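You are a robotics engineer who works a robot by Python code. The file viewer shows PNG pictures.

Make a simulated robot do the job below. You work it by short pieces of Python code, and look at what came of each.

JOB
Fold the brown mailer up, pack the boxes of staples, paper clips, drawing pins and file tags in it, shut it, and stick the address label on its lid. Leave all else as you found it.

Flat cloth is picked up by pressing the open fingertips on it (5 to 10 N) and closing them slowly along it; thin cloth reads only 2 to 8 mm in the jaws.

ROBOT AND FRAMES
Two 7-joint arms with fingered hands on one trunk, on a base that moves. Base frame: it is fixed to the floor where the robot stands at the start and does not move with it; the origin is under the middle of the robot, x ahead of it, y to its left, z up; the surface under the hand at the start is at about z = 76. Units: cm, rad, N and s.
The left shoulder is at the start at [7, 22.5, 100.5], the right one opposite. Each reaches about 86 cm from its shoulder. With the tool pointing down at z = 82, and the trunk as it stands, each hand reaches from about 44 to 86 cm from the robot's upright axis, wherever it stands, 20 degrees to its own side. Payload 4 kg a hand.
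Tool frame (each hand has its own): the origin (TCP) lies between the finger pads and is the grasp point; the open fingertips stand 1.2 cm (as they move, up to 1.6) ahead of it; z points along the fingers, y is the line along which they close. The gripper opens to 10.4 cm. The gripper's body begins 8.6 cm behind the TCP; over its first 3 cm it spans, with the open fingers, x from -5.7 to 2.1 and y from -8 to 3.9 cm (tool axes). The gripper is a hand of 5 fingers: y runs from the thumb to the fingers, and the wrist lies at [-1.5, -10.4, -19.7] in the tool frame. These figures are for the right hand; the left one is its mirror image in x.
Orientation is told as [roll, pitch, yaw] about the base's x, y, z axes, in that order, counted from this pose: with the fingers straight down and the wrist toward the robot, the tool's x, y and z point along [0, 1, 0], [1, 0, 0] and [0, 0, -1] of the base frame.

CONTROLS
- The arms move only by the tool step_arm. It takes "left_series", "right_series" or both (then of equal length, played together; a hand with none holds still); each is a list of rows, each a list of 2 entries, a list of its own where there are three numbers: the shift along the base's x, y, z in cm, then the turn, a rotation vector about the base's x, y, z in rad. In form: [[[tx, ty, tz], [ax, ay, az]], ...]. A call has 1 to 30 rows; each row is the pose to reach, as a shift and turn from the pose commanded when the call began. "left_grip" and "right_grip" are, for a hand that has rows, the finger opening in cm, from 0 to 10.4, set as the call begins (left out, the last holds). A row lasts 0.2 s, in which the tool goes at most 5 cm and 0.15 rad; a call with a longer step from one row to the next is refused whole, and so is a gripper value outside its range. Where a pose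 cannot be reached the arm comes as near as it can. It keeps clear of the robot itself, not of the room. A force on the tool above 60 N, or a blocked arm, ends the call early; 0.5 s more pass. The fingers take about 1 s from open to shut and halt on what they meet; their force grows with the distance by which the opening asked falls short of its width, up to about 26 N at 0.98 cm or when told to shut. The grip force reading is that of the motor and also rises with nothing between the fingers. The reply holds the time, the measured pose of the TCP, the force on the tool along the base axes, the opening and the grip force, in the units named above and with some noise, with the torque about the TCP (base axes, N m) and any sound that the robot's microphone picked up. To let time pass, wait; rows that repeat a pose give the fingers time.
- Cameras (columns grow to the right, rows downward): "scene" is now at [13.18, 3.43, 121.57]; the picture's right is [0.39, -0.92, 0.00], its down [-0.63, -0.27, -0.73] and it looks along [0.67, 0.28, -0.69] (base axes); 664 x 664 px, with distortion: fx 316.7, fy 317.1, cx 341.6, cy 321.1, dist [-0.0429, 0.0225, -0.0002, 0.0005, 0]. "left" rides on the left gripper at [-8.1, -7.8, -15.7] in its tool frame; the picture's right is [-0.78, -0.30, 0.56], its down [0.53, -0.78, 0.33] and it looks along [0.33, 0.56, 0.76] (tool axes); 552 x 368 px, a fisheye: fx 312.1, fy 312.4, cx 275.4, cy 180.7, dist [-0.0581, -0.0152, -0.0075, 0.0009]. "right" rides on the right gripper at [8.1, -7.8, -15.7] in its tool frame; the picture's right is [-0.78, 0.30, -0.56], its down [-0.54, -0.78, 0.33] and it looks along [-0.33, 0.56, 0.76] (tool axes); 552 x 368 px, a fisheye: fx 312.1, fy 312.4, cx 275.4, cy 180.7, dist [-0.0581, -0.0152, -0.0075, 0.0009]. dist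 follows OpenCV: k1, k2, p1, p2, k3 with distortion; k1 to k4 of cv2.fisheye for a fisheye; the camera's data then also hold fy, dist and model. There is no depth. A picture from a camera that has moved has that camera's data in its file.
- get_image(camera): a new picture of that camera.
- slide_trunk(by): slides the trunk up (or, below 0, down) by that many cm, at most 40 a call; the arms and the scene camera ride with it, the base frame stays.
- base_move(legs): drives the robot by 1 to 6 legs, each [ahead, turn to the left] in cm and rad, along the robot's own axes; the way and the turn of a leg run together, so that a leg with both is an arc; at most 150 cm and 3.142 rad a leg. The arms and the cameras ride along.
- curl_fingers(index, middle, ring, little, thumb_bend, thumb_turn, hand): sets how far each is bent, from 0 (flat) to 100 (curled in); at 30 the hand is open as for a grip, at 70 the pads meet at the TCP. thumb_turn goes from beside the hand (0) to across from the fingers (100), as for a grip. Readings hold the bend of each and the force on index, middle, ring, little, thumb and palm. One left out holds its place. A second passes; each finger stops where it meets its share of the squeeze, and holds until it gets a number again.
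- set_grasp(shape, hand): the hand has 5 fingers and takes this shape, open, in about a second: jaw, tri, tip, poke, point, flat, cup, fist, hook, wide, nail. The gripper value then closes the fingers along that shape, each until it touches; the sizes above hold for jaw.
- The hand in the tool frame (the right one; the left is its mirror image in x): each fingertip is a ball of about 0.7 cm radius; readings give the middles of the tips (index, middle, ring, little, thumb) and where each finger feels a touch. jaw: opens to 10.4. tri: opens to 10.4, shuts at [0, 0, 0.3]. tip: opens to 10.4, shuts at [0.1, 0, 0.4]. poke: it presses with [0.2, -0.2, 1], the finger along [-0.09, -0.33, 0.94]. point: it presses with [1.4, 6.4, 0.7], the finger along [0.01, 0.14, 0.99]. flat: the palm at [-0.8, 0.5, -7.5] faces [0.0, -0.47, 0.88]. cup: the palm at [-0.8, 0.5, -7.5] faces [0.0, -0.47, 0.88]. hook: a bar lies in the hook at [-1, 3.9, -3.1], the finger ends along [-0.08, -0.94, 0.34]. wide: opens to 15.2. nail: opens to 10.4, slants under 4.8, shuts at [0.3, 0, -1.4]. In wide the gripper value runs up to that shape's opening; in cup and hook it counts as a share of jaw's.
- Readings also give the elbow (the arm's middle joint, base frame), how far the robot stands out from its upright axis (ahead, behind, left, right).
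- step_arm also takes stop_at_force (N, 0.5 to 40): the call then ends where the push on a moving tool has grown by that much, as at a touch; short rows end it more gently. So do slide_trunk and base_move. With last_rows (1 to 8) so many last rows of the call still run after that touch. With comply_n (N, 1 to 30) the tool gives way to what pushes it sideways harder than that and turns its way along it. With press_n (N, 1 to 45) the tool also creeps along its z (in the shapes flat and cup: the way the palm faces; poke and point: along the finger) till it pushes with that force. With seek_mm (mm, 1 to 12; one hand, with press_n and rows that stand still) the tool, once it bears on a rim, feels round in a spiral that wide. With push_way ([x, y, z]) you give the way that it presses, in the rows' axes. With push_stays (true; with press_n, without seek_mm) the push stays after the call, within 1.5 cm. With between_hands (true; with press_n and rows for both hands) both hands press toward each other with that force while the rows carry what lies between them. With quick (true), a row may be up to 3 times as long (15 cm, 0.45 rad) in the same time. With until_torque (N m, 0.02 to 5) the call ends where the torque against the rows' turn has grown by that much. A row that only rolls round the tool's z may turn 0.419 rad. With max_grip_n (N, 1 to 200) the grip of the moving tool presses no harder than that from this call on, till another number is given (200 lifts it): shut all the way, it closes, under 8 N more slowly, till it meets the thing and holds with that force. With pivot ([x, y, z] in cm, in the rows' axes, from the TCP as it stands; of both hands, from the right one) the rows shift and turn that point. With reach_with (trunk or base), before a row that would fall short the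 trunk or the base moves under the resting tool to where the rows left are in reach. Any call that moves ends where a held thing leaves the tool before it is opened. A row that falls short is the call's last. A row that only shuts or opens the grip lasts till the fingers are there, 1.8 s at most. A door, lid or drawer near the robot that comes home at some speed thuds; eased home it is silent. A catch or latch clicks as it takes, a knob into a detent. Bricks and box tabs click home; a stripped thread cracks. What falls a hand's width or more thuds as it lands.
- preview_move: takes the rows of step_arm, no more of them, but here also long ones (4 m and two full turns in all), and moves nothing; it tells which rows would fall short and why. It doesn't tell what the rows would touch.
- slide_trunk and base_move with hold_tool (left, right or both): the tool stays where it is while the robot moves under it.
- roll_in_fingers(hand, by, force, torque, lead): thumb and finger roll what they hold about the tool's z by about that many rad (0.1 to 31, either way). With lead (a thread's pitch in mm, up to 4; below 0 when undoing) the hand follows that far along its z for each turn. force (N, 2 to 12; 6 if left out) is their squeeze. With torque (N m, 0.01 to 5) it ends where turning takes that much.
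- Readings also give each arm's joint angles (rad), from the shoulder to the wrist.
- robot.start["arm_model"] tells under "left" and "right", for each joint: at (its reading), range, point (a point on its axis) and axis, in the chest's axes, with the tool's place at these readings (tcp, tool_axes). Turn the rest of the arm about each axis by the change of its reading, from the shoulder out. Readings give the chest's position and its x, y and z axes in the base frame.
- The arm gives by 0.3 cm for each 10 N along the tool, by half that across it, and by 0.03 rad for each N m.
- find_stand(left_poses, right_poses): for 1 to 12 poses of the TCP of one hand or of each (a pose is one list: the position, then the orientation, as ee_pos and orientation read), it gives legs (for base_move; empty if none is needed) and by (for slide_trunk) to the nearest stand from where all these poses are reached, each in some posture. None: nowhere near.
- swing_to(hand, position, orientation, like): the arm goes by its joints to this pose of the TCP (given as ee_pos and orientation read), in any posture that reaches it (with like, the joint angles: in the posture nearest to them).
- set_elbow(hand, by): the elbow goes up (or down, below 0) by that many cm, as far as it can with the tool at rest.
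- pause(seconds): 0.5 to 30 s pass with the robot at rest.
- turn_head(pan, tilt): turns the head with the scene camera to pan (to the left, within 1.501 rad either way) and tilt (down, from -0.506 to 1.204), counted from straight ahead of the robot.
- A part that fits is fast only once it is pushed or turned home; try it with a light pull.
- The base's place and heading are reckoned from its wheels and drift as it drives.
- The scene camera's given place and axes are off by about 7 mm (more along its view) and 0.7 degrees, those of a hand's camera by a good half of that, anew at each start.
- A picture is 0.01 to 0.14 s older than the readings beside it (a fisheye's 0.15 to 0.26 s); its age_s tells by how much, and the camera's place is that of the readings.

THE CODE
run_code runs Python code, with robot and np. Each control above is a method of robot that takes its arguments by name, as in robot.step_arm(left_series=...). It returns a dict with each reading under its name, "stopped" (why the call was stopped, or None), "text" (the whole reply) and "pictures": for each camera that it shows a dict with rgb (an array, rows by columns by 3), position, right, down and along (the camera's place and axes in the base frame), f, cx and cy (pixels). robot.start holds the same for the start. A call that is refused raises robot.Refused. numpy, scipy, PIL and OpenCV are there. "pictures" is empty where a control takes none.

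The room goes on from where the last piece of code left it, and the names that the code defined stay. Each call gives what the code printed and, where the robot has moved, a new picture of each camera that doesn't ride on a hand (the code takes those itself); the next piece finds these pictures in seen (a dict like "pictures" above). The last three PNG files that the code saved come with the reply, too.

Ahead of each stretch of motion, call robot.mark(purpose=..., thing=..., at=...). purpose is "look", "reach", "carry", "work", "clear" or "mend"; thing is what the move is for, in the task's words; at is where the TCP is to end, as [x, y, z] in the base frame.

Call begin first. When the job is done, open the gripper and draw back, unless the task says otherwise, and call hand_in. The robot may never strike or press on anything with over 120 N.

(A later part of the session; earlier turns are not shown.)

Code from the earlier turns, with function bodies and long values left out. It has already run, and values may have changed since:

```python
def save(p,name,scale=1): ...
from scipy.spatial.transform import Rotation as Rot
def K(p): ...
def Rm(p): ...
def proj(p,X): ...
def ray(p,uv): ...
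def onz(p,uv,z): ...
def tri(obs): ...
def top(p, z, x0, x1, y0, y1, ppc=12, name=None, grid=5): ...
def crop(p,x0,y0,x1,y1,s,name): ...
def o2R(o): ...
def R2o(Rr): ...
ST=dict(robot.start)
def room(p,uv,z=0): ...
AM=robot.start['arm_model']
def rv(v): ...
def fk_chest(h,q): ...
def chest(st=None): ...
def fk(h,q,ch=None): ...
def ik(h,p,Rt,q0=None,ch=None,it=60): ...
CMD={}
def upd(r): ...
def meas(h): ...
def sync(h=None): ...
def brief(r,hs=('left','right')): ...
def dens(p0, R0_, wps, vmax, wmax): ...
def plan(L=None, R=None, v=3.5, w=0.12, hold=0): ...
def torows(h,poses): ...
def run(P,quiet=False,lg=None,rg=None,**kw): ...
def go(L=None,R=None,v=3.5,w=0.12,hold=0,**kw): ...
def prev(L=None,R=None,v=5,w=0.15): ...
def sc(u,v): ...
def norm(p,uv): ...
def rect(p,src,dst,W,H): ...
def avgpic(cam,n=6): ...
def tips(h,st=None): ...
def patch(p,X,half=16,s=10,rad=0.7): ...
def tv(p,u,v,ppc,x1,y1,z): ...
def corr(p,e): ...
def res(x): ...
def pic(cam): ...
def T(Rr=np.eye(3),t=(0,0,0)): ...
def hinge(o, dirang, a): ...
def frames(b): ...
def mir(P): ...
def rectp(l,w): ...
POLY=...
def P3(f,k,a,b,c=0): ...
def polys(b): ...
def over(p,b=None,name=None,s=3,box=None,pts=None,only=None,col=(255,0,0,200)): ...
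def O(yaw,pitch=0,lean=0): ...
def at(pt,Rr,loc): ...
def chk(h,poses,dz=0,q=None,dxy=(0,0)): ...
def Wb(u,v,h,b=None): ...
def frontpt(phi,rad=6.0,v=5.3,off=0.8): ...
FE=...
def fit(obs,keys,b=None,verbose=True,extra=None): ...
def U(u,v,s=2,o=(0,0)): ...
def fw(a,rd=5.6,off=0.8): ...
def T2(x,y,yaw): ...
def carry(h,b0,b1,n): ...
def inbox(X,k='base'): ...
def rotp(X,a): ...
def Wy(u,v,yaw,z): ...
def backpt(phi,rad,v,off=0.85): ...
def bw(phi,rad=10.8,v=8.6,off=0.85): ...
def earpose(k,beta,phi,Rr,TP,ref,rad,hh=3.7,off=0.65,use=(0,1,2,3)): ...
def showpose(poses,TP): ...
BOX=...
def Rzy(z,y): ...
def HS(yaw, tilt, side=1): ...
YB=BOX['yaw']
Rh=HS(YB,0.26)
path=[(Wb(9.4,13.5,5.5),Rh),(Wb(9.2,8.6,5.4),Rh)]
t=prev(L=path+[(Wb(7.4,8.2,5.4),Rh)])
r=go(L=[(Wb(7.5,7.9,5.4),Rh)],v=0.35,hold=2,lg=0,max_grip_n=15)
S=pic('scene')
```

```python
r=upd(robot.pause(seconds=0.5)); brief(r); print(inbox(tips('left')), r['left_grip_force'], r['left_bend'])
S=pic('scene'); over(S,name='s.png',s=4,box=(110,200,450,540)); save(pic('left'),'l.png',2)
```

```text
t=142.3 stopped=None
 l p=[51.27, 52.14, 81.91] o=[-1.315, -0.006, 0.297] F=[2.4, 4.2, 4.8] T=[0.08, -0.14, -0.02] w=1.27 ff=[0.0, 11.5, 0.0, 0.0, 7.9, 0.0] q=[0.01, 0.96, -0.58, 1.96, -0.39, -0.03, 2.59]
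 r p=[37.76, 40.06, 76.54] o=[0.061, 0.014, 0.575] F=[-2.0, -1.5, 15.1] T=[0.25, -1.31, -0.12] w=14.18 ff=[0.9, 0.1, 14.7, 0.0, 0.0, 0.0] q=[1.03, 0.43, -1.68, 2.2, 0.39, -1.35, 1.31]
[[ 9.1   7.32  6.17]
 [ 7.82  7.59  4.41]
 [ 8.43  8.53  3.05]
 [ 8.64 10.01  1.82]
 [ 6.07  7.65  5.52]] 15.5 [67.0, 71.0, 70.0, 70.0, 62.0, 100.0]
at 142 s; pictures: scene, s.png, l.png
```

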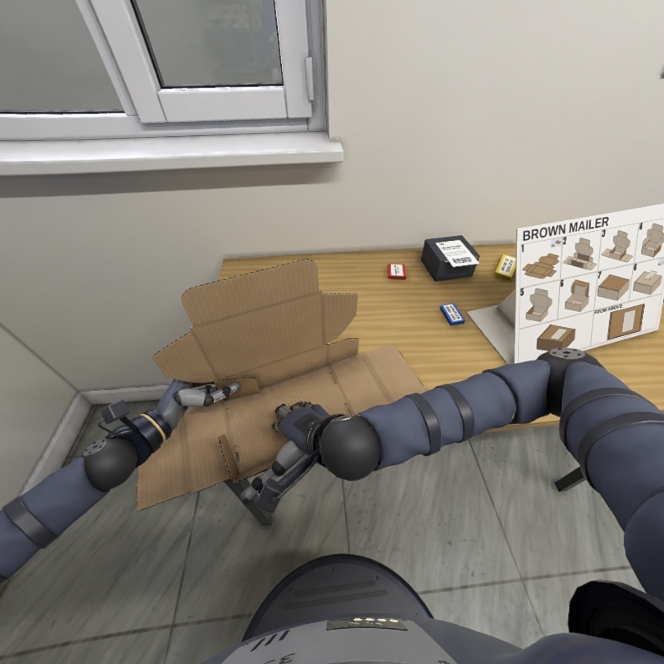

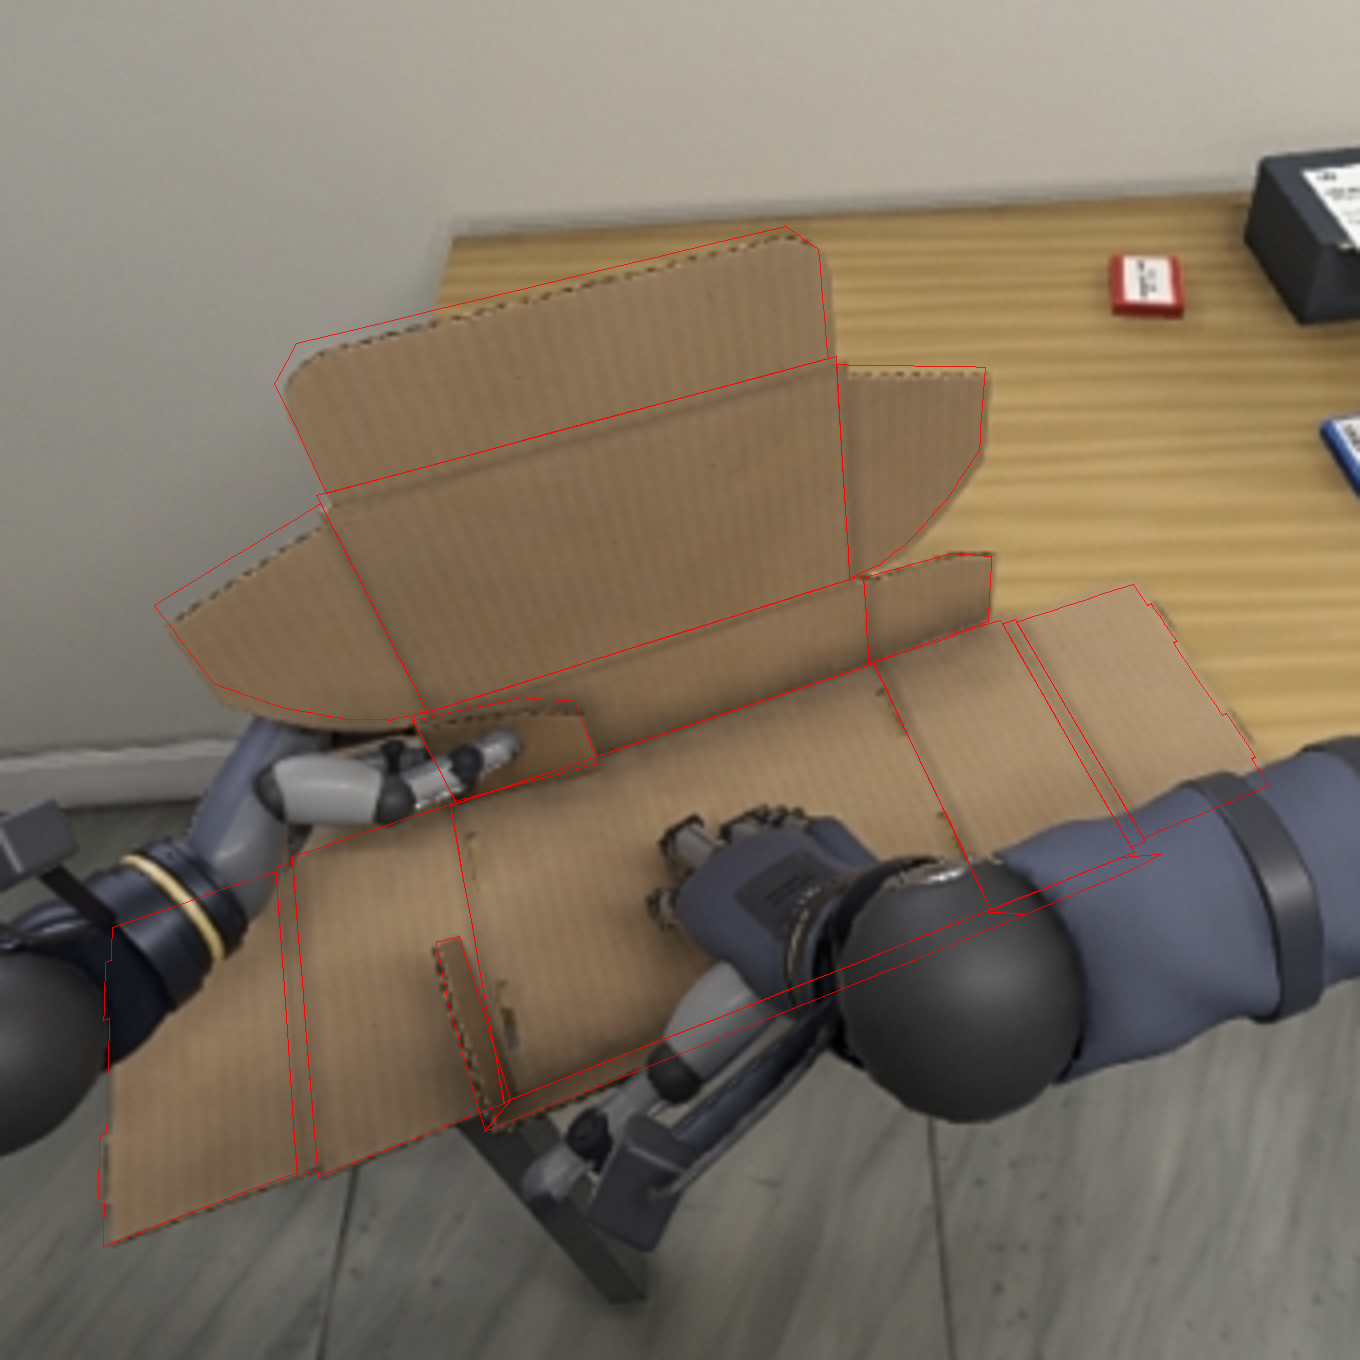

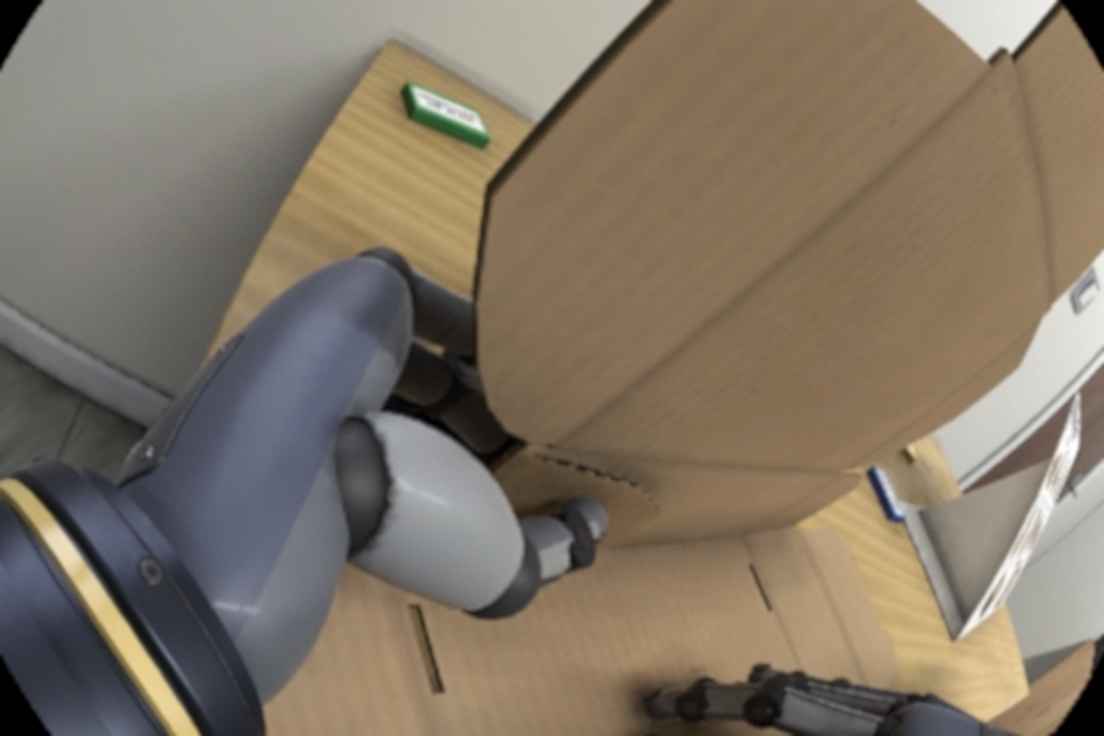

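```python
p,Rr=CMD['left']
r=go(L=[(p+rv([0,0,YB])@[0.2,0,0.1],Rr)],hold=2,lg=0,max_grip_n=200)
print(inbox(tips('left')), r['left_grip_force'], r['left_bend'])
if r['left_finger forces'][0]<2:
    r=upd(robot.curl_fingers(index=78,ring=74,little=76,hand='left')); brief(r,['left'])
    print(inbox(tips('left')), r['left_grip_force'], r['left_bend'])
S=pic('scene'); over(S,name='s.png',s=4,box=(110,200,450,540)); save(pic('left'),'l.png',2)
print(POLY)
```

```text
t=143.4 stopped=None
 l p=[51.43, 52.28, 81.83] o=[-1.312, -0.01, 0.301] F=[4.6, 2.2, 1.3] T=[0.04, -0.24, -0.01] w=0.61 ff=[3.0, 16.1, 3.9, 0.3, 17.8, 0.0] q=[0.02, 0.96, -0.58, 1.95, -0.39, -0.03, 2.58]
 ! left joints allow a turn about the tool's z of: [6.283, -3.316]
[[ 8.63  7.66  6.25]
 [ 8.35  7.56  4.4 ]
 [ 8.33  8.47  2.9 ]
 [ 8.21 10.02  1.75]
 [ 6.76  7.7   5.6 ]] 26.1 [72.0, 70.0, 71.0, 71.0, 64.0, 100.0]
{'base': [(-7.75, -11.5), (7.75, -11.5), (7.75, 11.5), (-7.75, 11.5)], 'F': [(0, -11.2), (7.6, -11.2), (7.6, 11.2), (0, 11.2)], 'B': [(0, -11.2), (7.72, -11.2), (7.72, 11.2), (0, 11.2)], 'eFL': [(0, 0.15), (7.2, 0.3), (7.2, 5.9), (4.9, 7.2), (0, 7.5)], 'eFR': [(0, -0.15), (7.2, -0.3), (7.2, -5.9), (4.9, -7.2), (0, -7.5)], 'eBL': [(0, -0.15), (7.2, -0.3), (7.2, -5.9), (4.9, -7.2), (0, -7.5)], 'eBR': [(0, 0.15), (7.2, 0.3), (7.2, 5.9), (4.9, 7.2), (0, 7.5)], 'L': [(0, -7.8), (7.7, -7.8), (7.7, 7.8), (0, 7.8)], 'R': [(0, -7.8), (7.7, -7.8), (7.7, 7.8), (0, 7.8)], 'L1': [(0, -7.5), (0.8, -7.5), (0.8, 7.5), (0, 7.5)], 'R1': [(0, -7.5), (0.8, -7.5), (0.8, 7.5), (0, 7.5)], 'L2': [(0, -7.3), (7.45, -7.2), (7.45, -5.5), (7.7, -5.5), (7.7, -2.6), (7.45, -2.6), (7.45, 2.6), (7.7, 2.6), (7.7, 5.5), (7.45, 5.5), (7.45, 7.2), (0, 7.3)], 'R2': [(0, -7.3), (7.45, -7.2), (7.45, -5.5), (7.7, -5.5), (7.7, -2.6), (7.45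, -2.6), (7.45, 2.6), (7.7, 2.6), (7.7, 5.5), (7.45, 5.5), (7.45, 7.2), (0, 7.3)], 'lid': [(0, -10.45), (14.85, -10.45), (14.85, 10.45), (0, 10.45)], 'tuck': [(0, -10.1), (5.6, -10), (7, -8.8), (7, 8.8), (5.6, 10), (0, 10.1)], 'dL': [(0, -0.1), (1.6, -0.4), (3.2, -1.5), (5.2, -3.7), (6.9, -6.6), (7.0, -11.9), (0, -14.4)], 'dR': [(0, 0.1), (1.6, 0.4), (3.2, 1.5), (5.2, 3.7), (6.9, 6.6), (7.0, 11.9), (0, 14.4)]}
at 143 s; pictures: scene, s.png, l.png
```

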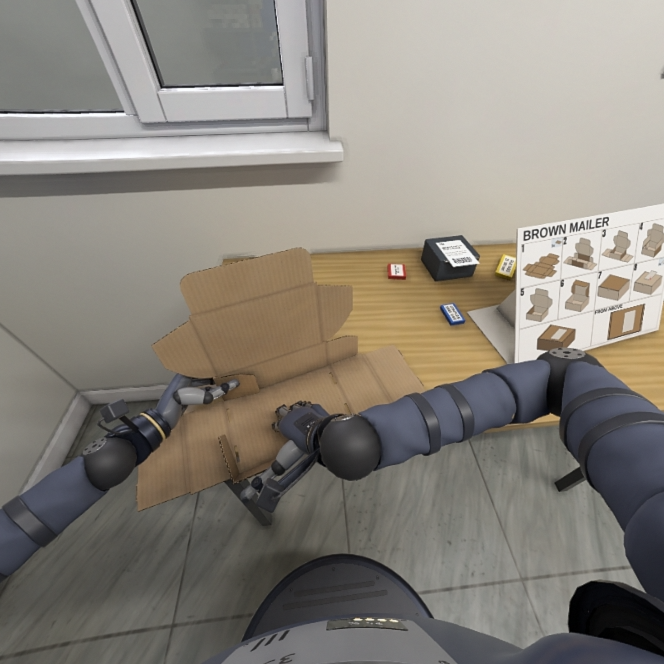

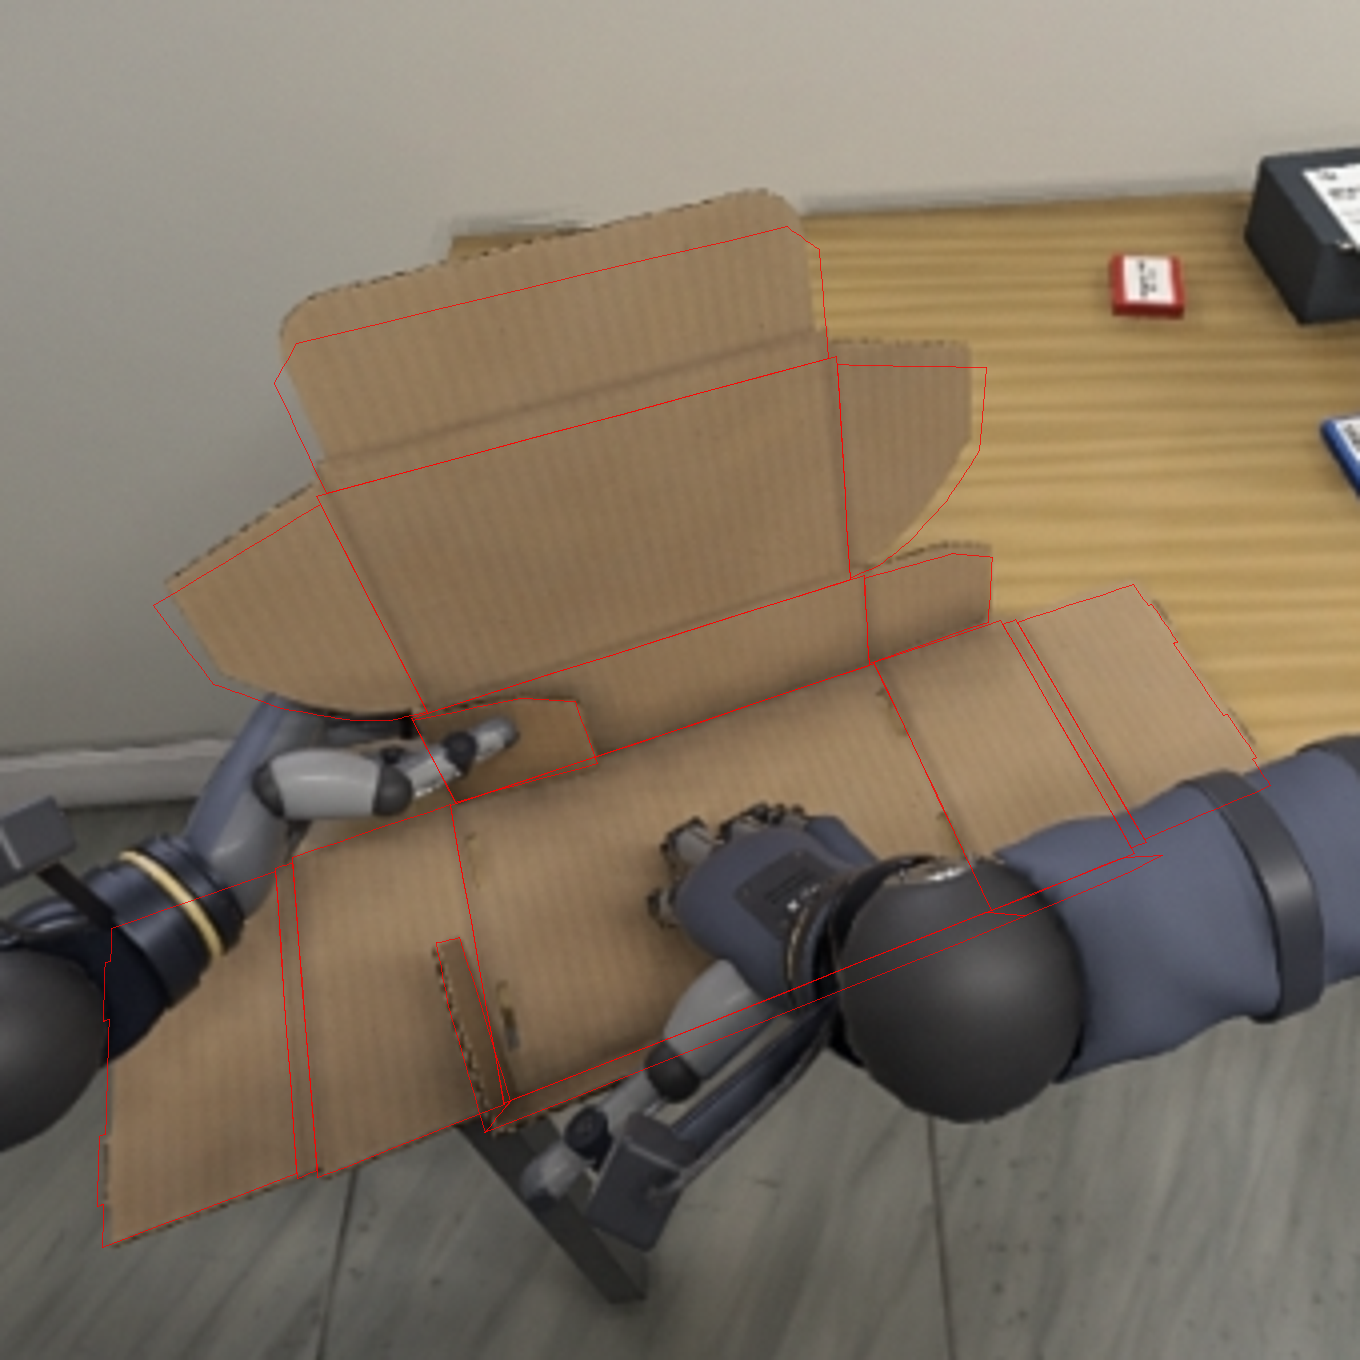

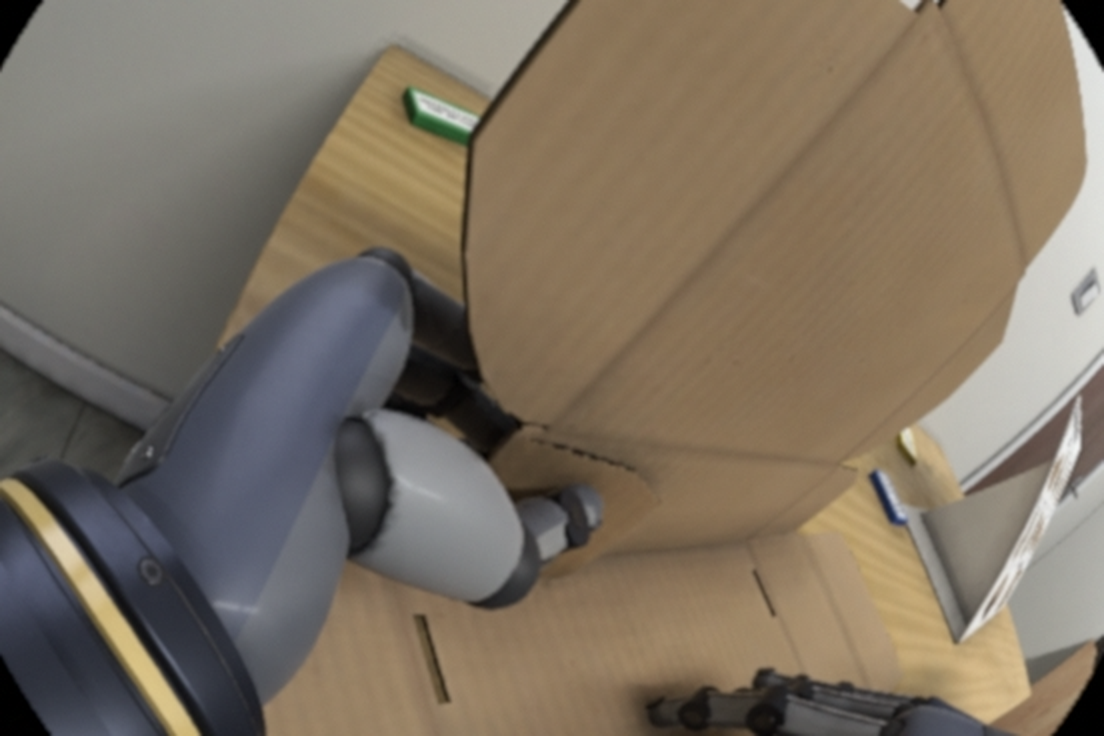

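```python
def RB(tilt,lean=0,dyaw=0,side=-1,b=None):
    b=b or BOX
    return rv([0,0,b['yaw']+dyaw])@rv([0,-lean,0])@HS(0,tilt,side)
def JT(w,side=-1):
    # jaw fingertips for an opening w (right hand; mirrored for left)
    a=w/2+0.65; T_=np.array([[0.6,a,0.45],[-1.15,a,0.38],[-2.7,a+0.1,0.08],[-4.25,a+0.1,-1.6],[0,-a-0.05,0.4]])
    if side==1: T_[:,0]*=-1
    return T_
def earpt(be,r,off=0.85):
    be=np.radians(be); return r*np.sin(be)-off*np.cos(be), -r*np.cos(be)-off*np.sin(be)
def backear(b,w=6,h=5.2,end=163):
    Rr=RB(0.26,0,b=b); T_=JT(w); o=[at(Wb(9.8,-20.5,h+0.5,b),Rr,T_[4]),at(Wb(9.5,-17.2,h,b),Rr,T_[4])]
    for be,r in[(25,5.6),(55,5.3),(85,5.0),(115,4.6),(140,4.4),(end,4.2)]:
        n,dv=earpt(be,r); o.append(at(Wb(7.75+h/np.tan(np.radians(b['B']))-n,-11.2+dv,h,b),Rr,T_[4]))
    return o
def fw(n,v,s,F,b): 
    F=np.radians(F); return Wb(-7.75-s*np.cos(F)+n*np.sin(F),v,s*np.sin(F)+n*np.cos(F)-0.1,b)
def frontear(b,w=6,s=5.9):
    F=b['F']; Rr=RB(0.26,np.radians(90-F),b=b); T_=JT(w)
    o=[at(fw(-2,-20.5,s+0.5,F,b),Rr,T_[0]),at(fw(-1.7,-17.0,s,F,b),Rr,T_[0])]
    for be,r in[(25,5.4),(55,5.2),(85,4.8),(115,4.5),(140,4.4)]:
        n,dv=earpt(be,r); o.append(at(fw(n,-11.2+dv,s,F,b),Rr,T_[0]))
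    return o
def flapposes(b):
    o=[]; 
    o.append(at(Wb(-6.3,-29.5,-1.6,b),RB(0.1,0,b=b),JT(6)[0])); o.append(at(Wb(-6.3,-25.7,-1.4,b),RB(0.1,0,b=b),JT(6)[0]))
    for al,r,u,tl in[(25,14,-6.3,0.15),(45,14,-2,0.26),(70,14,1.5,0.4),(90,14,2.5,0.6)]:
        a=np.radians(al); o.append(at(Wb(u,-11.5-r*np.cos(a)-0.85*np.sin(a),r*np.sin(a)-0.85*np.cos(a),b),RB(tl,0.2,b=b),JT(10.4)[0]))
    for al,r,tl in[(55,4.5,0.8),(90,4.5,1.0),(130,4.5,1.2)]:
        a=np.radians(al); o.append(at(Wb(2.5,-11.5+r*np.sin(a)-0.85*np.cos(a),7.7+r*np.cos(a)+0.85*np.sin(a),b),RB(tl,0.35,b=b),JT(10.4)[0]))
    o.append((Wb(0,-10.5,4,b),O(b['yaw']+np.pi/2)))
    return o
B2=dict(BOX); B2.update(x=49.5,y=39,yaw=-0.25,B=88)
def evalstand(h,poses,x,y,hd,dz=0,q=None,show=True):
    ch=(np.array([x-0.26,y,112.53+dz]),rv([0,0,hd])); q=np.array(ST[h+'_joint angles']) if q is None else q
    rg=np.array(AM[h]['range']); p0,R0_=fk(h,q,ch)[:2]; worst=[]
    for p,Rr in poses:
        dv=Rot.from_matrix(Rr@R0_.T).as_rotvec()
        for k in np.linspace(0,1,8)[1:]: q,e,er,pts=ik(h,p0+(np.array(p)-p0)*k,rv(dv*k)@R0_,q,ch,it=20)
        p0,R0_=np.array(p),Rr; d=np.linalg.norm(pts[5]-pts[1]); m=np.minimum(q-rg[:,0],rg[:,1]-q).min(); worst.append((e,er,d,m))
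        if show: print(h[0],np.round(p,1),'err %.1f %.2f'%(e,er),'q',q.round(2),'m %.2f d %.0f'%(m,d),'elb',pts[3].round(0),'wr',pts[5].round(0))
    return np.array(worst)
def arc(a,t):
    x,y,hd=ST['robot x, y, heading']
    if abs(t)<1e-6: return x+a*np.cos(hd),y+a*np.sin(hd),hd
    return x+a/t*(np.sin(hd+t)-np.sin(hd)), y-a/t*(np.cos(hd+t)-np.cos(hd)), hd+t
Lend=carry('left',(BOX['x'],BOX['y'],BOX['yaw']),(49.5,39,-0.25),4)
RP=backear(B2)+frontear(B2)+flapposes(B2)
for a,t in[(-10,-0.3),(-14,-0.4),(-16,-0.55)]:
    s=arc(a,t); print(np.round(s,2))
    evalstand('left',Lend[-1:],*s)
    w=evalstand('right',RP,*s,show=(a==-14)); print(w[:,0].max(),w[:,1].max(),w[:,2].min(),w[:,2].max(),w[:,3].min())
```

```text
[-7.3  36.96 -0.28]
l [58.9 44.7 81.8] err 0.0 0.00 q [ 1.    0.96 -1.55  1.14  0.23  0.71  2.38] m 0.62 d 56 elb [ 29.  77. 102.] wr [54. 66. 85.]
4.5496934130773415e-14 5.861027368202654e-16 37.8265926599322 58.18271699599238 0.5070637115663246
[-11.1   38.17  -0.38]
l [58.9 44.7 81.8] err 0.0 0.00 q [ 0.96  0.99 -1.48  1.02  0.22  0.76  2.42] m 0.59 d 58 elb [ 28.  75. 101.] wr [54. 66. 85.]
r [57.4 15.4 82.1] err 0.0 0.00 q [ 1.01 -0.01 -0.61  0.32  2.08 -0.81 -0.36] m 0.29 d 64 elb [14.  5. 96.] wr [42. -1. 86.]
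r [57.9 18.7 81.6] err 0.0 0.00 q [ 0.97 -0.1  -0.34  0.33  1.77 -0.81 -0.34] m 0.30 d 64 elb [14.  8. 96.] wr [43.  2. 85.]
r [55.  20.  81.6] err 0.0 0.00 q [ 0.77 -0.01 -0.45  0.76  1.67 -0.73 -0.07] m 0.40 d 61 elb [10.  7. 90.] wr [40.  4. 85.]
r [53.2 22.2 81.6] err 0.0 0.00 q [ 0.69  0.04 -0.54  0.93  1.64 -0.66  0.05] m 0.44 d 59 elb [ 7.  6. 88.] wr [38.  6. 85.]
r [52.8 24.9 81.6] err 0.0 0.00 q [ 0.68  0.04 -0.62  0.98  1.63 -0.58  0.12] m 0.44 d 58 elb [ 7.  6. 88.] wr [38.  9. 85.]
r [53.8 27.2 81.6] err 0.0 0.00 q [ 0.71  0.   -0.67  0.93  1.66 -0.54  0.1 ] m 0.40 d 59 elb [ 8.  7. 89.] wr [39. 11. 85.]
r [55.2 28.5 81.6] err 0.0 0.00 q [ 0.75 -0.05 -0.69  0.83  1.72 -0.52  0.04] m 0.35 d 60 elb [10.  9. 90.] wr [40. 12. 85.]
r [56.9 29.1 81.6] err 0.0 0.00 q [ 0.81 -0.12 -0.66  0.68  1.79 -0.54 -0.08] m 0.29 d 62 elb [12. 10. 91.] wr [42. 13. 85.]
r [29.2 22.4 78.8] err 0.0 0.00 q [-0.1   0.2  -0.27  1.69  1.92 -0.74 -0.7 ] m 0.60 d 45 elb [-17.  10.  80.] wr [14.  6. 77.]
r [30.6 25.7 78.5] err 0.0 0.00 q [-0.1   0.11 -0.29  1.67  1.83 -0.74 -0.69] m 0.51 d 46 elb [-16.  12.  80.] wr [15. 10. 77.]
r [33.5 25.5 80. ] err 0.0 0.00 q [-0.01  0.11 -0.32  1.63  1.8  -0.7  -0.63] m 0.51 d 47 elb [-13.  11.  80.] wr [18.  9. 78.]
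r [35.8 26.5 81.1] err 0.0 0.00 q [ 0.06  0.1  -0.37  1.6   1.78 -0.65 -0.59] m 0.50 d 47 elb [-11.  11.  80.] wr [20. 10. 79.]
r [37.2 28.7 81.5] err 0.0 0.00 q [ 0.1   0.08 -0.43  1.57  1.78 -0.59 -0.58] m 0.48 d 48 elb [-9. 11. 80.] wr [22. 13. 80.]
r [37.6 31.1 81.4] err 0.0 0.00 q [ 0.11  0.06 -0.49  1.56  1.78 -0.53 -0.6 ] m 0.46 d 48 elb [-9. 12. 80.] wr [22. 15. 80.]
r [37.2 32.9 80.9] err 0.0 0.00 q [ 0.1   0.05 -0.53  1.56  1.79 -0.49 -0.64] m 0.45 d 48 elb [-9. 12. 80.] wr [22. 17. 79.]
r [32.4 12.4 74.1] err 0.0 0.00 q [ 0.11  0.29 -0.19  1.36  1.89 -0.93 -0.19] m 0.69 d 52 elb [-12.   4.  81.] wr [17. -4. 75.]
r [33.4 16.1 74.3] err 0.0 0.00 q [ 0.08  0.18 -0.16  1.4   1.75 -0.93 -0.14] m 0.58 d 52 elb [-11.   8.  80.] wr [18. -1. 75.]
r [31.7 17.6 79.8] err 0.0 0.00 q [ 0.    0.19 -0.15  1.63  1.74 -0.89 -0.21] m 0.59 d 47 elb [-14.   8.  80.] wr [17.  1. 79.]
r [36.5 19.  84. ] err 0.0 0.00 q [ 0.16  0.25 -0.31  1.7   1.51 -0.74  0.08] m 0.65 d 45 elb [-10.   5.  81.] wr [21.  3. 85.]
r [41.1 22.8 87.6] err 0.0 0.00 q [ 0.36  0.26 -0.5   1.74  1.11 -0.67  0.51] m 0.66 d 44 elb [-4.  3. 83.] wr [25.  8. 92.]
r [43.2 27.1 88.9] err 0.0 0.00 q [ 0.49  0.2  -0.66  1.78  0.67 -0.79  0.86] m 0.60 d 43 elb [ 0.  3. 85.] wr [27. 14. 97.]
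r [44.4 31.  85.2] err 0.0 0.00 q [ 0.5   0.14 -0.84  1.73  0.25 -0.73  1.01] m 0.54 d 45 elb [ 1.  5. 84.] wr [27. 20. 94.]
r [44.7 32.2 82.9] err 0.0 0.00 q [ 0.58  0.1  -0.98  1.7   0.02 -0.9   1.16] m 0.51 d 45 elb [ 4.  6. 85.] wr [27. 24. 94.]
r [44.5 31.8 79.9] err 0.0 0.00 q [ 0.64  0.08 -1.12  1.65 -0.1  -1.05  1.24] m 0.49 d 46 elb [ 5.  6. 87.] wr [27. 27. 93.]
r [46.9 28.8 80.3] err 0.0 0.00 q [ 1.24 -0.06 -1.33  0.8   1.69 -1.13 -1.01] m 0.34 d 60 elb [ 17.   7. 102.] wr [ 46.  18. 100.]
1.0334817223358904e-11 5.317810697163685e-13 43.49549762795683 63.81374733887357 0.2853079706784114
[-12.71  39.67  -0.53]
l [58.9 44.7 81.8] err 0.0 0.00 q [ 0.73  1.14 -1.23  1.07  0.21  0.76  2.41] m 0.60 d 57 elb [ 29.  75. 102.] wr [54. 66. 85.]
93.70817632299246 0.6849553075024082 63.098811618273345 64.11708805462942 0.0
at 143 s; pictures: none, as the robot has not moved
```

```python
p,Rr=CMD['right']
pathR=[(p+[0,0,6],Rr),(p+[0.5,-2,12],Rr),(np.array([39.5,28,91.5]),rv([0.25,0,0])@O(0.45))]
t=prev(R=pathR)
robot.mark(purpose='clear',thing='mailer floor panel',at=[39.5,28,91.5])
if 'short' not in t:
    r=go(R=pathR,v=3.5); brief(r,['left']); print(inbox(tips('left')))
    S=pic('scene'); over(S,name='s.png',s=4,box=(110,200,450,540))
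```

```text
right hand would fall short: row 7 (row 7: joint 4 at its end (1 is at the shoulder); short by 3.0 cm and 0.07 rad; the last pose is in reach with the trunk moved by 5.0 cm; with reach_with the robot looks for a place from which the rows are in reach)
right fingertips at the last pose, as now bent (base frame): [[45.5, 31.7, 91.5], [47.5, 30.6, 91.3], [47.2, 28.2, 90.8], [47.8, 26.1, 92.6], [32.2, 34.2, 99.6]]
at 143 s; pictures: scene
```

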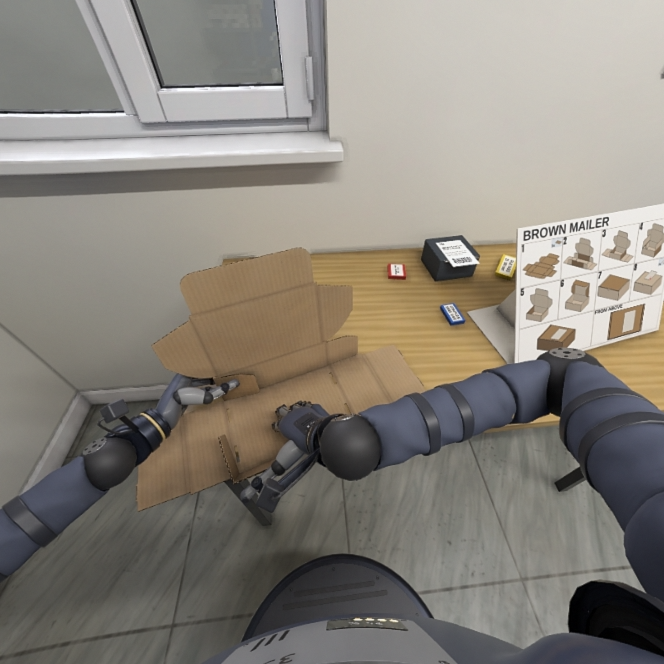

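```python
p,Rr=CMD['right']
Rw=RB(0.6,0,0.1,b=B2)
def slerp(R0_,R1,s): return rv(Rot.from_matrix(R1@R0_.T).as_rotvec()*s)@R0_
pathR=[(p+[0,0,6],Rr),(p+[1.5,-1.5,11],slerp(Rr,Rw,0.08)),(np.array([44.5,27,89.]),slerp(Rr,Rw,0.45))]
pathR2=[(np.array([50,12,88.]),Rw)]
t=prev(R=pathR+pathR2); chk('right',pathR+pathR2)
robot.mark(purpose='clear',thing='mailer floor panel',at=[50,12,88])
if 'short' not in t:
    r=go(R=pathR,v=3.5); r=go(R=pathR2,v=4,w=0.14,rg=6); brief(r,['left']); print(inbox(tips('left')),r['right_shape'],r['right_fingertips'])
    S=pic('scene'); over(S,name='s.png',s=4,box=(110,200,450,540))
```

```text
every row is in reach
right fingertips at the last pose, as now bent (base frame): [[57.1, 11.4, 87.8], [58.2, 10.1, 86.2], [56.6, 9.0, 84.6], [56.1, 6.2, 84.4], [47.1, 12.4, 99.9]]
r [37.6 39.9 82.7] err 0.0 0.00 q [ 1.11  0.42 -1.56  2.3   0.55 -1.47  1.3 ] margin 0.21 elb [38.  2. 99.] wr [ 31.  32. 102.]
r [39.1 38.4 87.7] err 0.0 0.00 q [ 1.27  0.51 -1.52  2.36  0.71 -1.41  1.38] margin 0.15 elb [ 38.  -1. 104.] wr [ 32.  30. 107.]
r [44.5 27.  89. ] err 0.0 0.00 q [ 1.03  1.09 -1.28  2.4   0.77 -0.9   1.33] margin 0.12 elb [ 25. -15. 104.] wr [ 36.  14. 105.]
r [50. 12. 88.] err 0.0 0.00 q [ 0.79  1.5  -1.28  2.1   1.44 -0.08  1.01] margin 0.41 elb [ 14. -19. 110.] wr [37. -3. 98.]
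t=145.5 stopped=None
 r p=[44.32, 26.86, 88.08] o=[0.478, -0.039, 0.276] F=[0.0, 0.0, 0.2] T=[0.04, -0.04, -0.01] w=14.01 ff=[0.0, 0.0, 0.1, 0.0, 0.0, 0.0] q=[1.01, 1.1, -1.28, 2.37, 0.83, -0.88, 1.27]
 ! right joints allow a turn about the tool's z of: [1.92, -0.524]
t=147.3 stopped=None
 r p=[49.89, 11.92, 87.19] o=[0.979, 0.022, -0.109] F=[0.8, 0.0, -0.5] T=[0.02, 0.01, 0.02] w=5.93 ff=[0.1, 0.1, 0.1, 0.0, 0.0, 0.1] q=[0.75, 1.49, -1.25, 2.07, 2.02, -0.11, 0.41]
 ! right joints allow a turn about the tool's z of: [0.0, 0.0]
t=147.3 stopped=None
 l p=[51.42, 52.15, 81.6] o=[-1.314, 0.003, 0.294] F=[0.6, 0.4, -1.0] T=[-0.08, 0.02, 0.02] w=0.73 ff=[4.8, 11.4, 0.0, 0.1, 16.1, 0.0] q=[0.02, 0.96, -0.58, 1.95, -0.39, -0.03, 2.59]
 ! right joints allow a turn about the tool's z of: [0.0, 0.0]
[[8.71 7.55 5.87]
 [7.96 7.49 4.2 ]
 [7.72 8.48 2.78]
 [8.13 9.88 1.51]
 [6.6  7.57 5.52]] jaw [[0.65, 3.7, 0.38], [-1.09, 3.7, 0.35], [-2.78, 3.74, 0.07], [-4.35, 4.02, -1.22], [-0.01, -3.71, 0.39]]
at 147 s; pictures: scene, s.png
```

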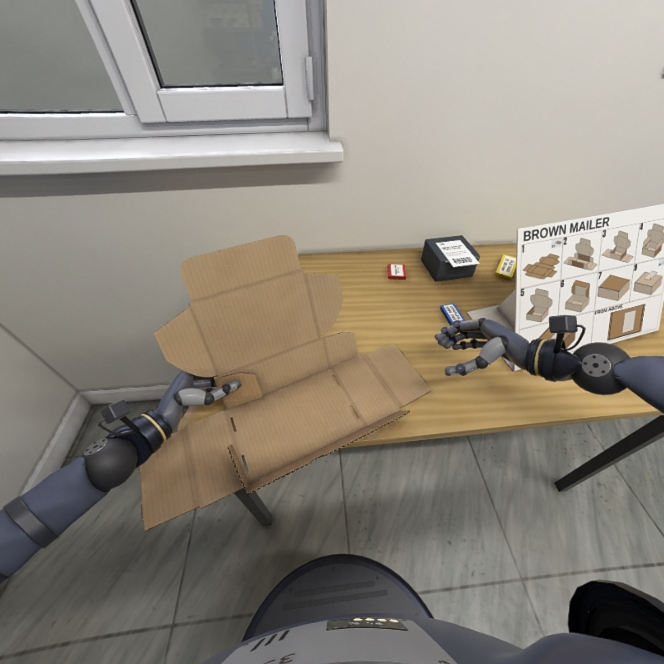

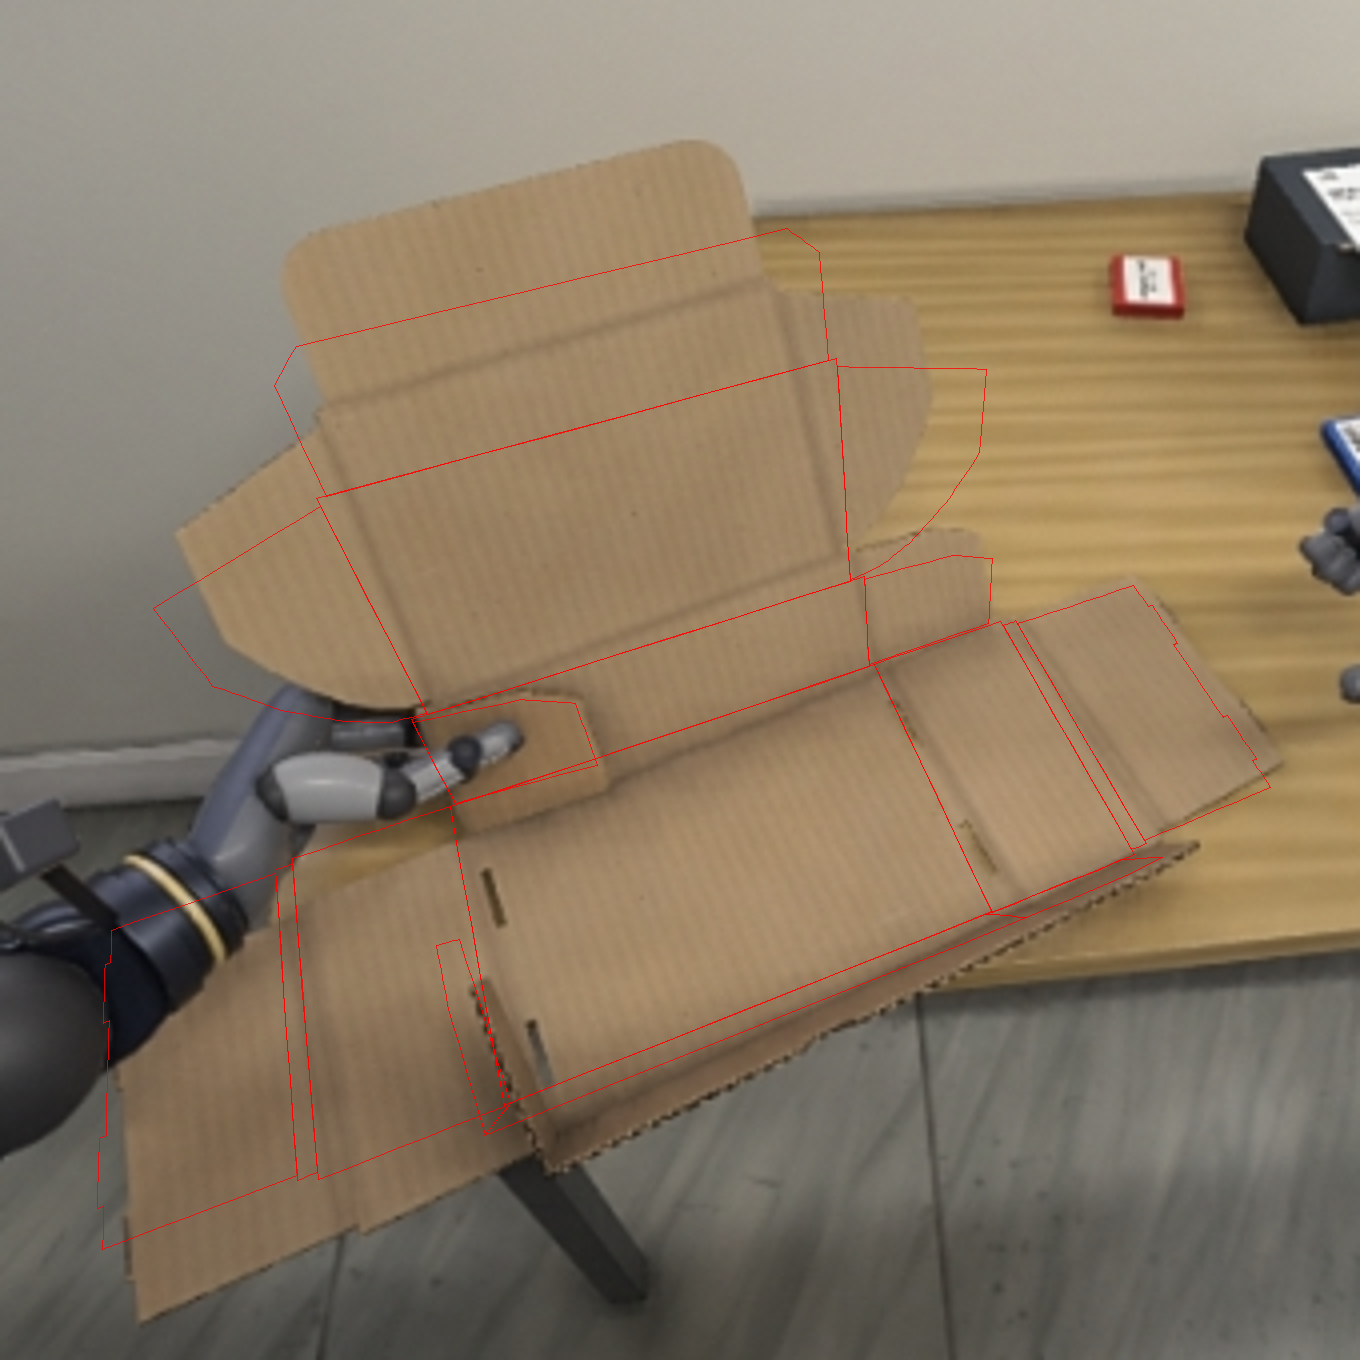

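```python
o=(110,200)
obs=[(S,'sLB',U(493,897,4,o)),(S,'sLF',U(540,1048,4,o)),(S,'sRB',U(903,720,4,o)),(S,'sRF',U(980,846,4,o)),(S,'irf',U(1281,766,4,o)),(S,'ilf',U(140,1321,4,o)),(S,'ll',U(320,412,4,o)),(S,'lr',U(770,283,4,o)),(S,'Ftl',U(553,1170,4,o)),(S,'hl',U(432,706,4,o))]
b=fit(obs,['x','y','yaw','B','F','z','rx','ry'])
b=fit(obs,['x','y','yaw','B','F'])
over(S,b,name='s.png',s=4,box=(110,200,450,540)); save(pic('right'),'r.png',2)
```

```text
{'x': 45.436, 'y': 41.14, 'yaw': 0.388, 'B': 66.182, 'F': 59.272, 'z': 76.175, 'rx': 0.018, 'ry': 0.021} res [0.2 0.6 0.9 1.  0.8 0.1 0.2 0.3 0.2 0.9]
{'x': 45.421, 'y': 41.125, 'yaw': 0.379, 'B': 66.086, 'F': 61.221} res [0.4 0.8 0.4 0.8 1.1 1.4 1.2 0.9 1.6 0.8]
at 147 s; pictures: s.png, r.png
```

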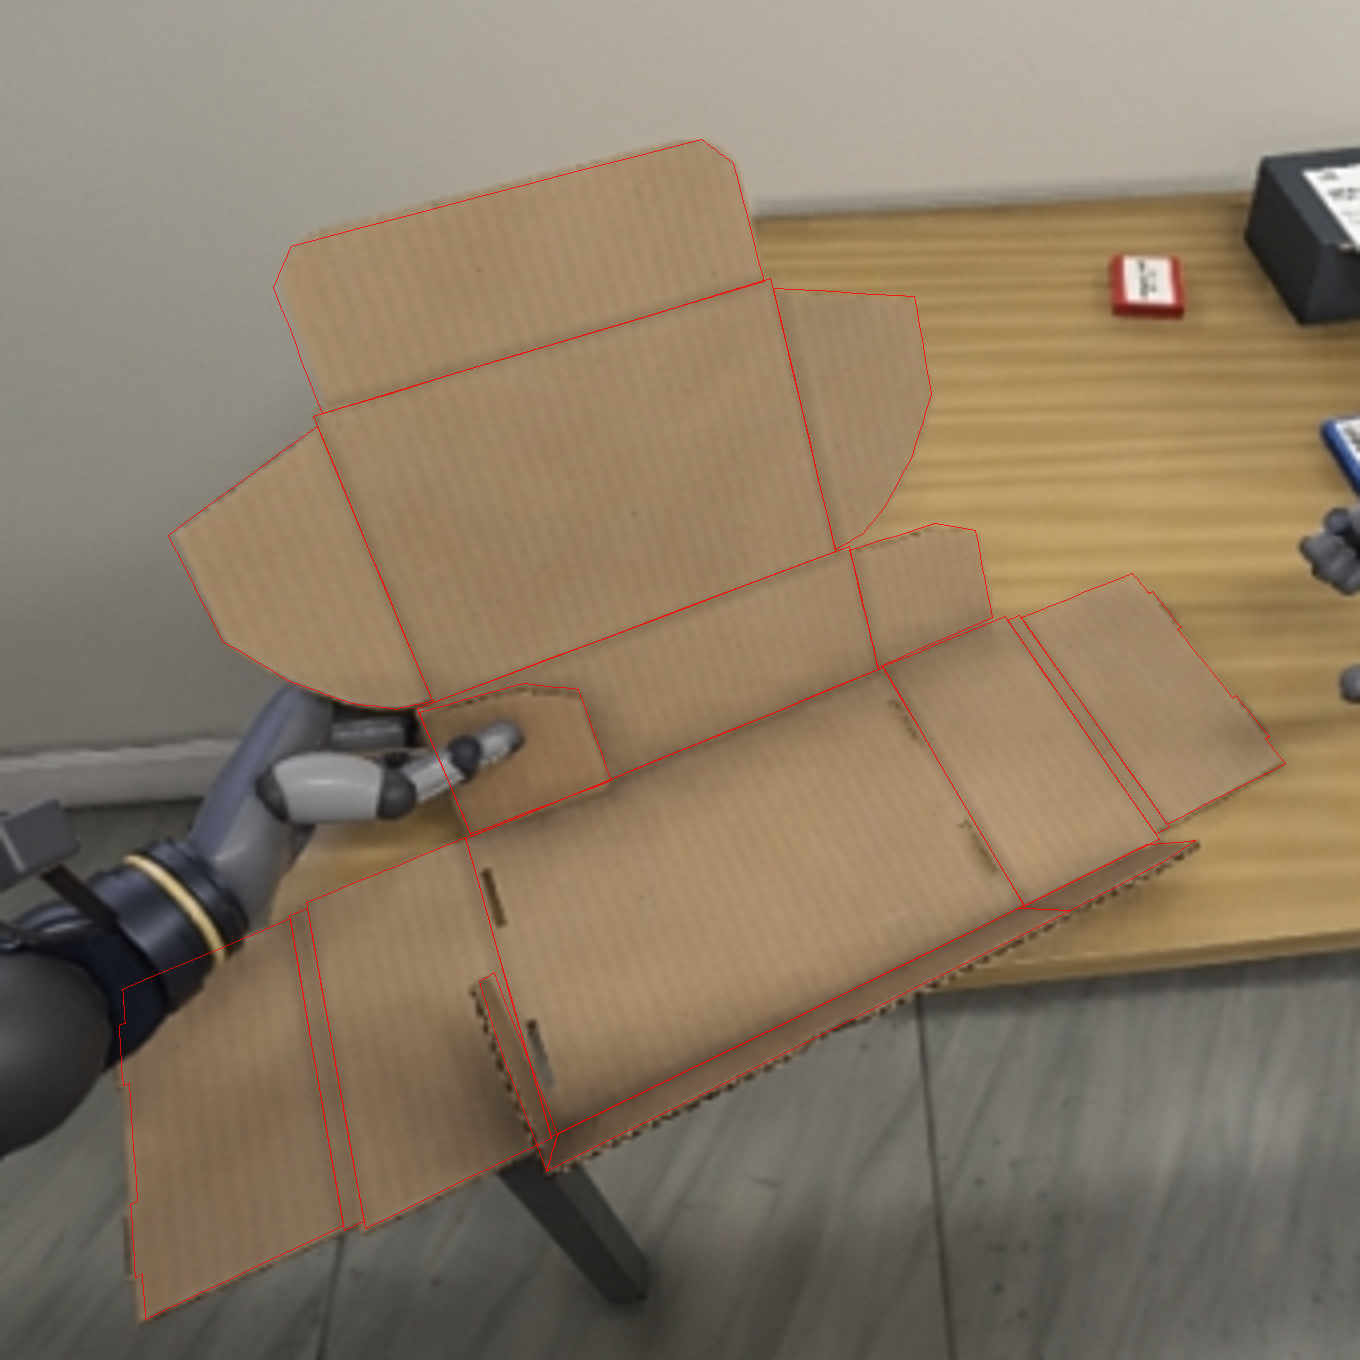

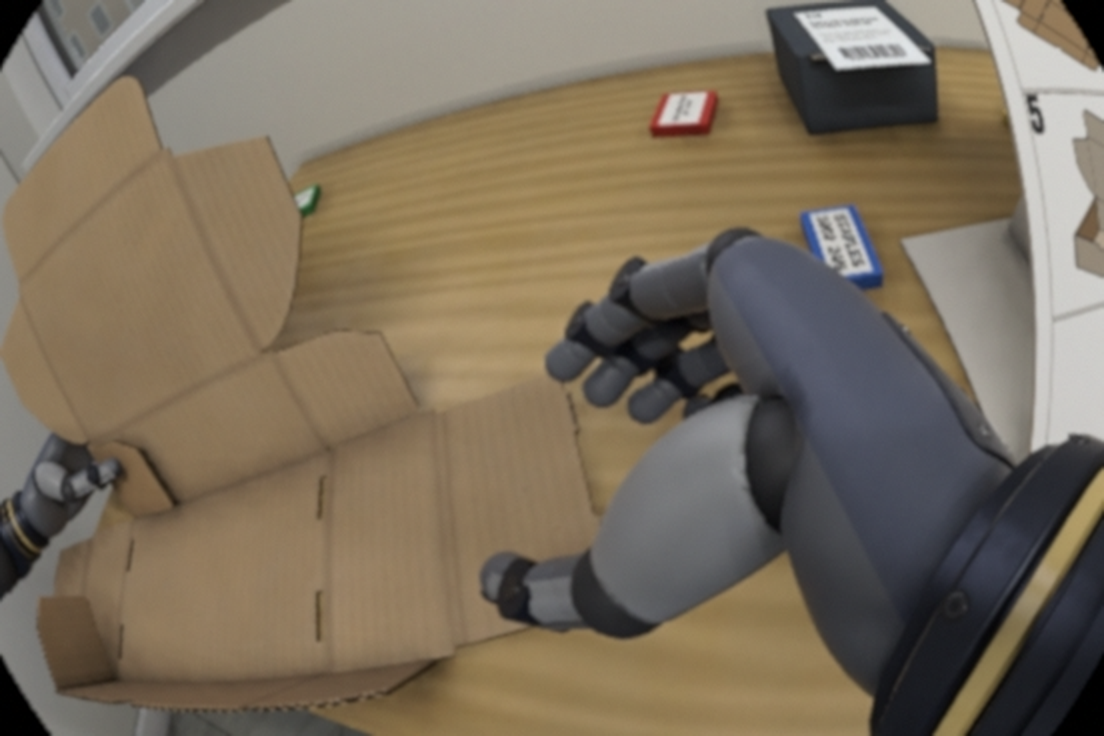

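```python
BOX.update(b)
p0,R0_=CMD['left']; p1=Wb(7.45,7.9,5.75,B2); R1=RB(0.26,0.3,-0.03,side=1,b=B2)
pathL=[(p1,R1)]
t=prev(L=pathL)
robot.mark(purpose='carry',thing='mailer',at=list(p1.round(1)))
if 'short' not in t:
    r=go(L=pathL,v=1.0,w=0.06); print(inbox(tips('left')))
    S=pic('scene'); over(S,B2,name='s.png',s=4,box=(150,200,490,540))
```

```text
every row is in reach
left fingertips at the last pose, as now bent (base frame): [[59.4, 44.4, 82.8], [59.1, 44.4, 80.9], [59.6, 45.3, 79.5], [60.8, 46.5, 78.4], [57.5, 44.8, 81.8]]
t=150.7 stopped=None
 l p=[58.85, 44.62, 82.08] o=[-1.303, -0.296, -0.286] F=[0.0, 0.8, 0.3] T=[-0.02, 0.03, 0.05] w=0.68 ff=[9.5, 13.8, 0.1, 0.0, 23.2, 0.1] q=[0.6, 0.64, -0.87, 1.25, -0.51, 0.78, 2.46]
 ! left joints allow a turn about the tool's z of: [0.873, -1.047]
[[14.2  -2.16  6.5 ]
 [14.04 -1.98  4.67]
 [14.7  -1.46  3.36]
 [16.24 -0.85  2.27]
 [12.72 -1.22  5.62]]
at 151 s; pictures: scene, s.png
```

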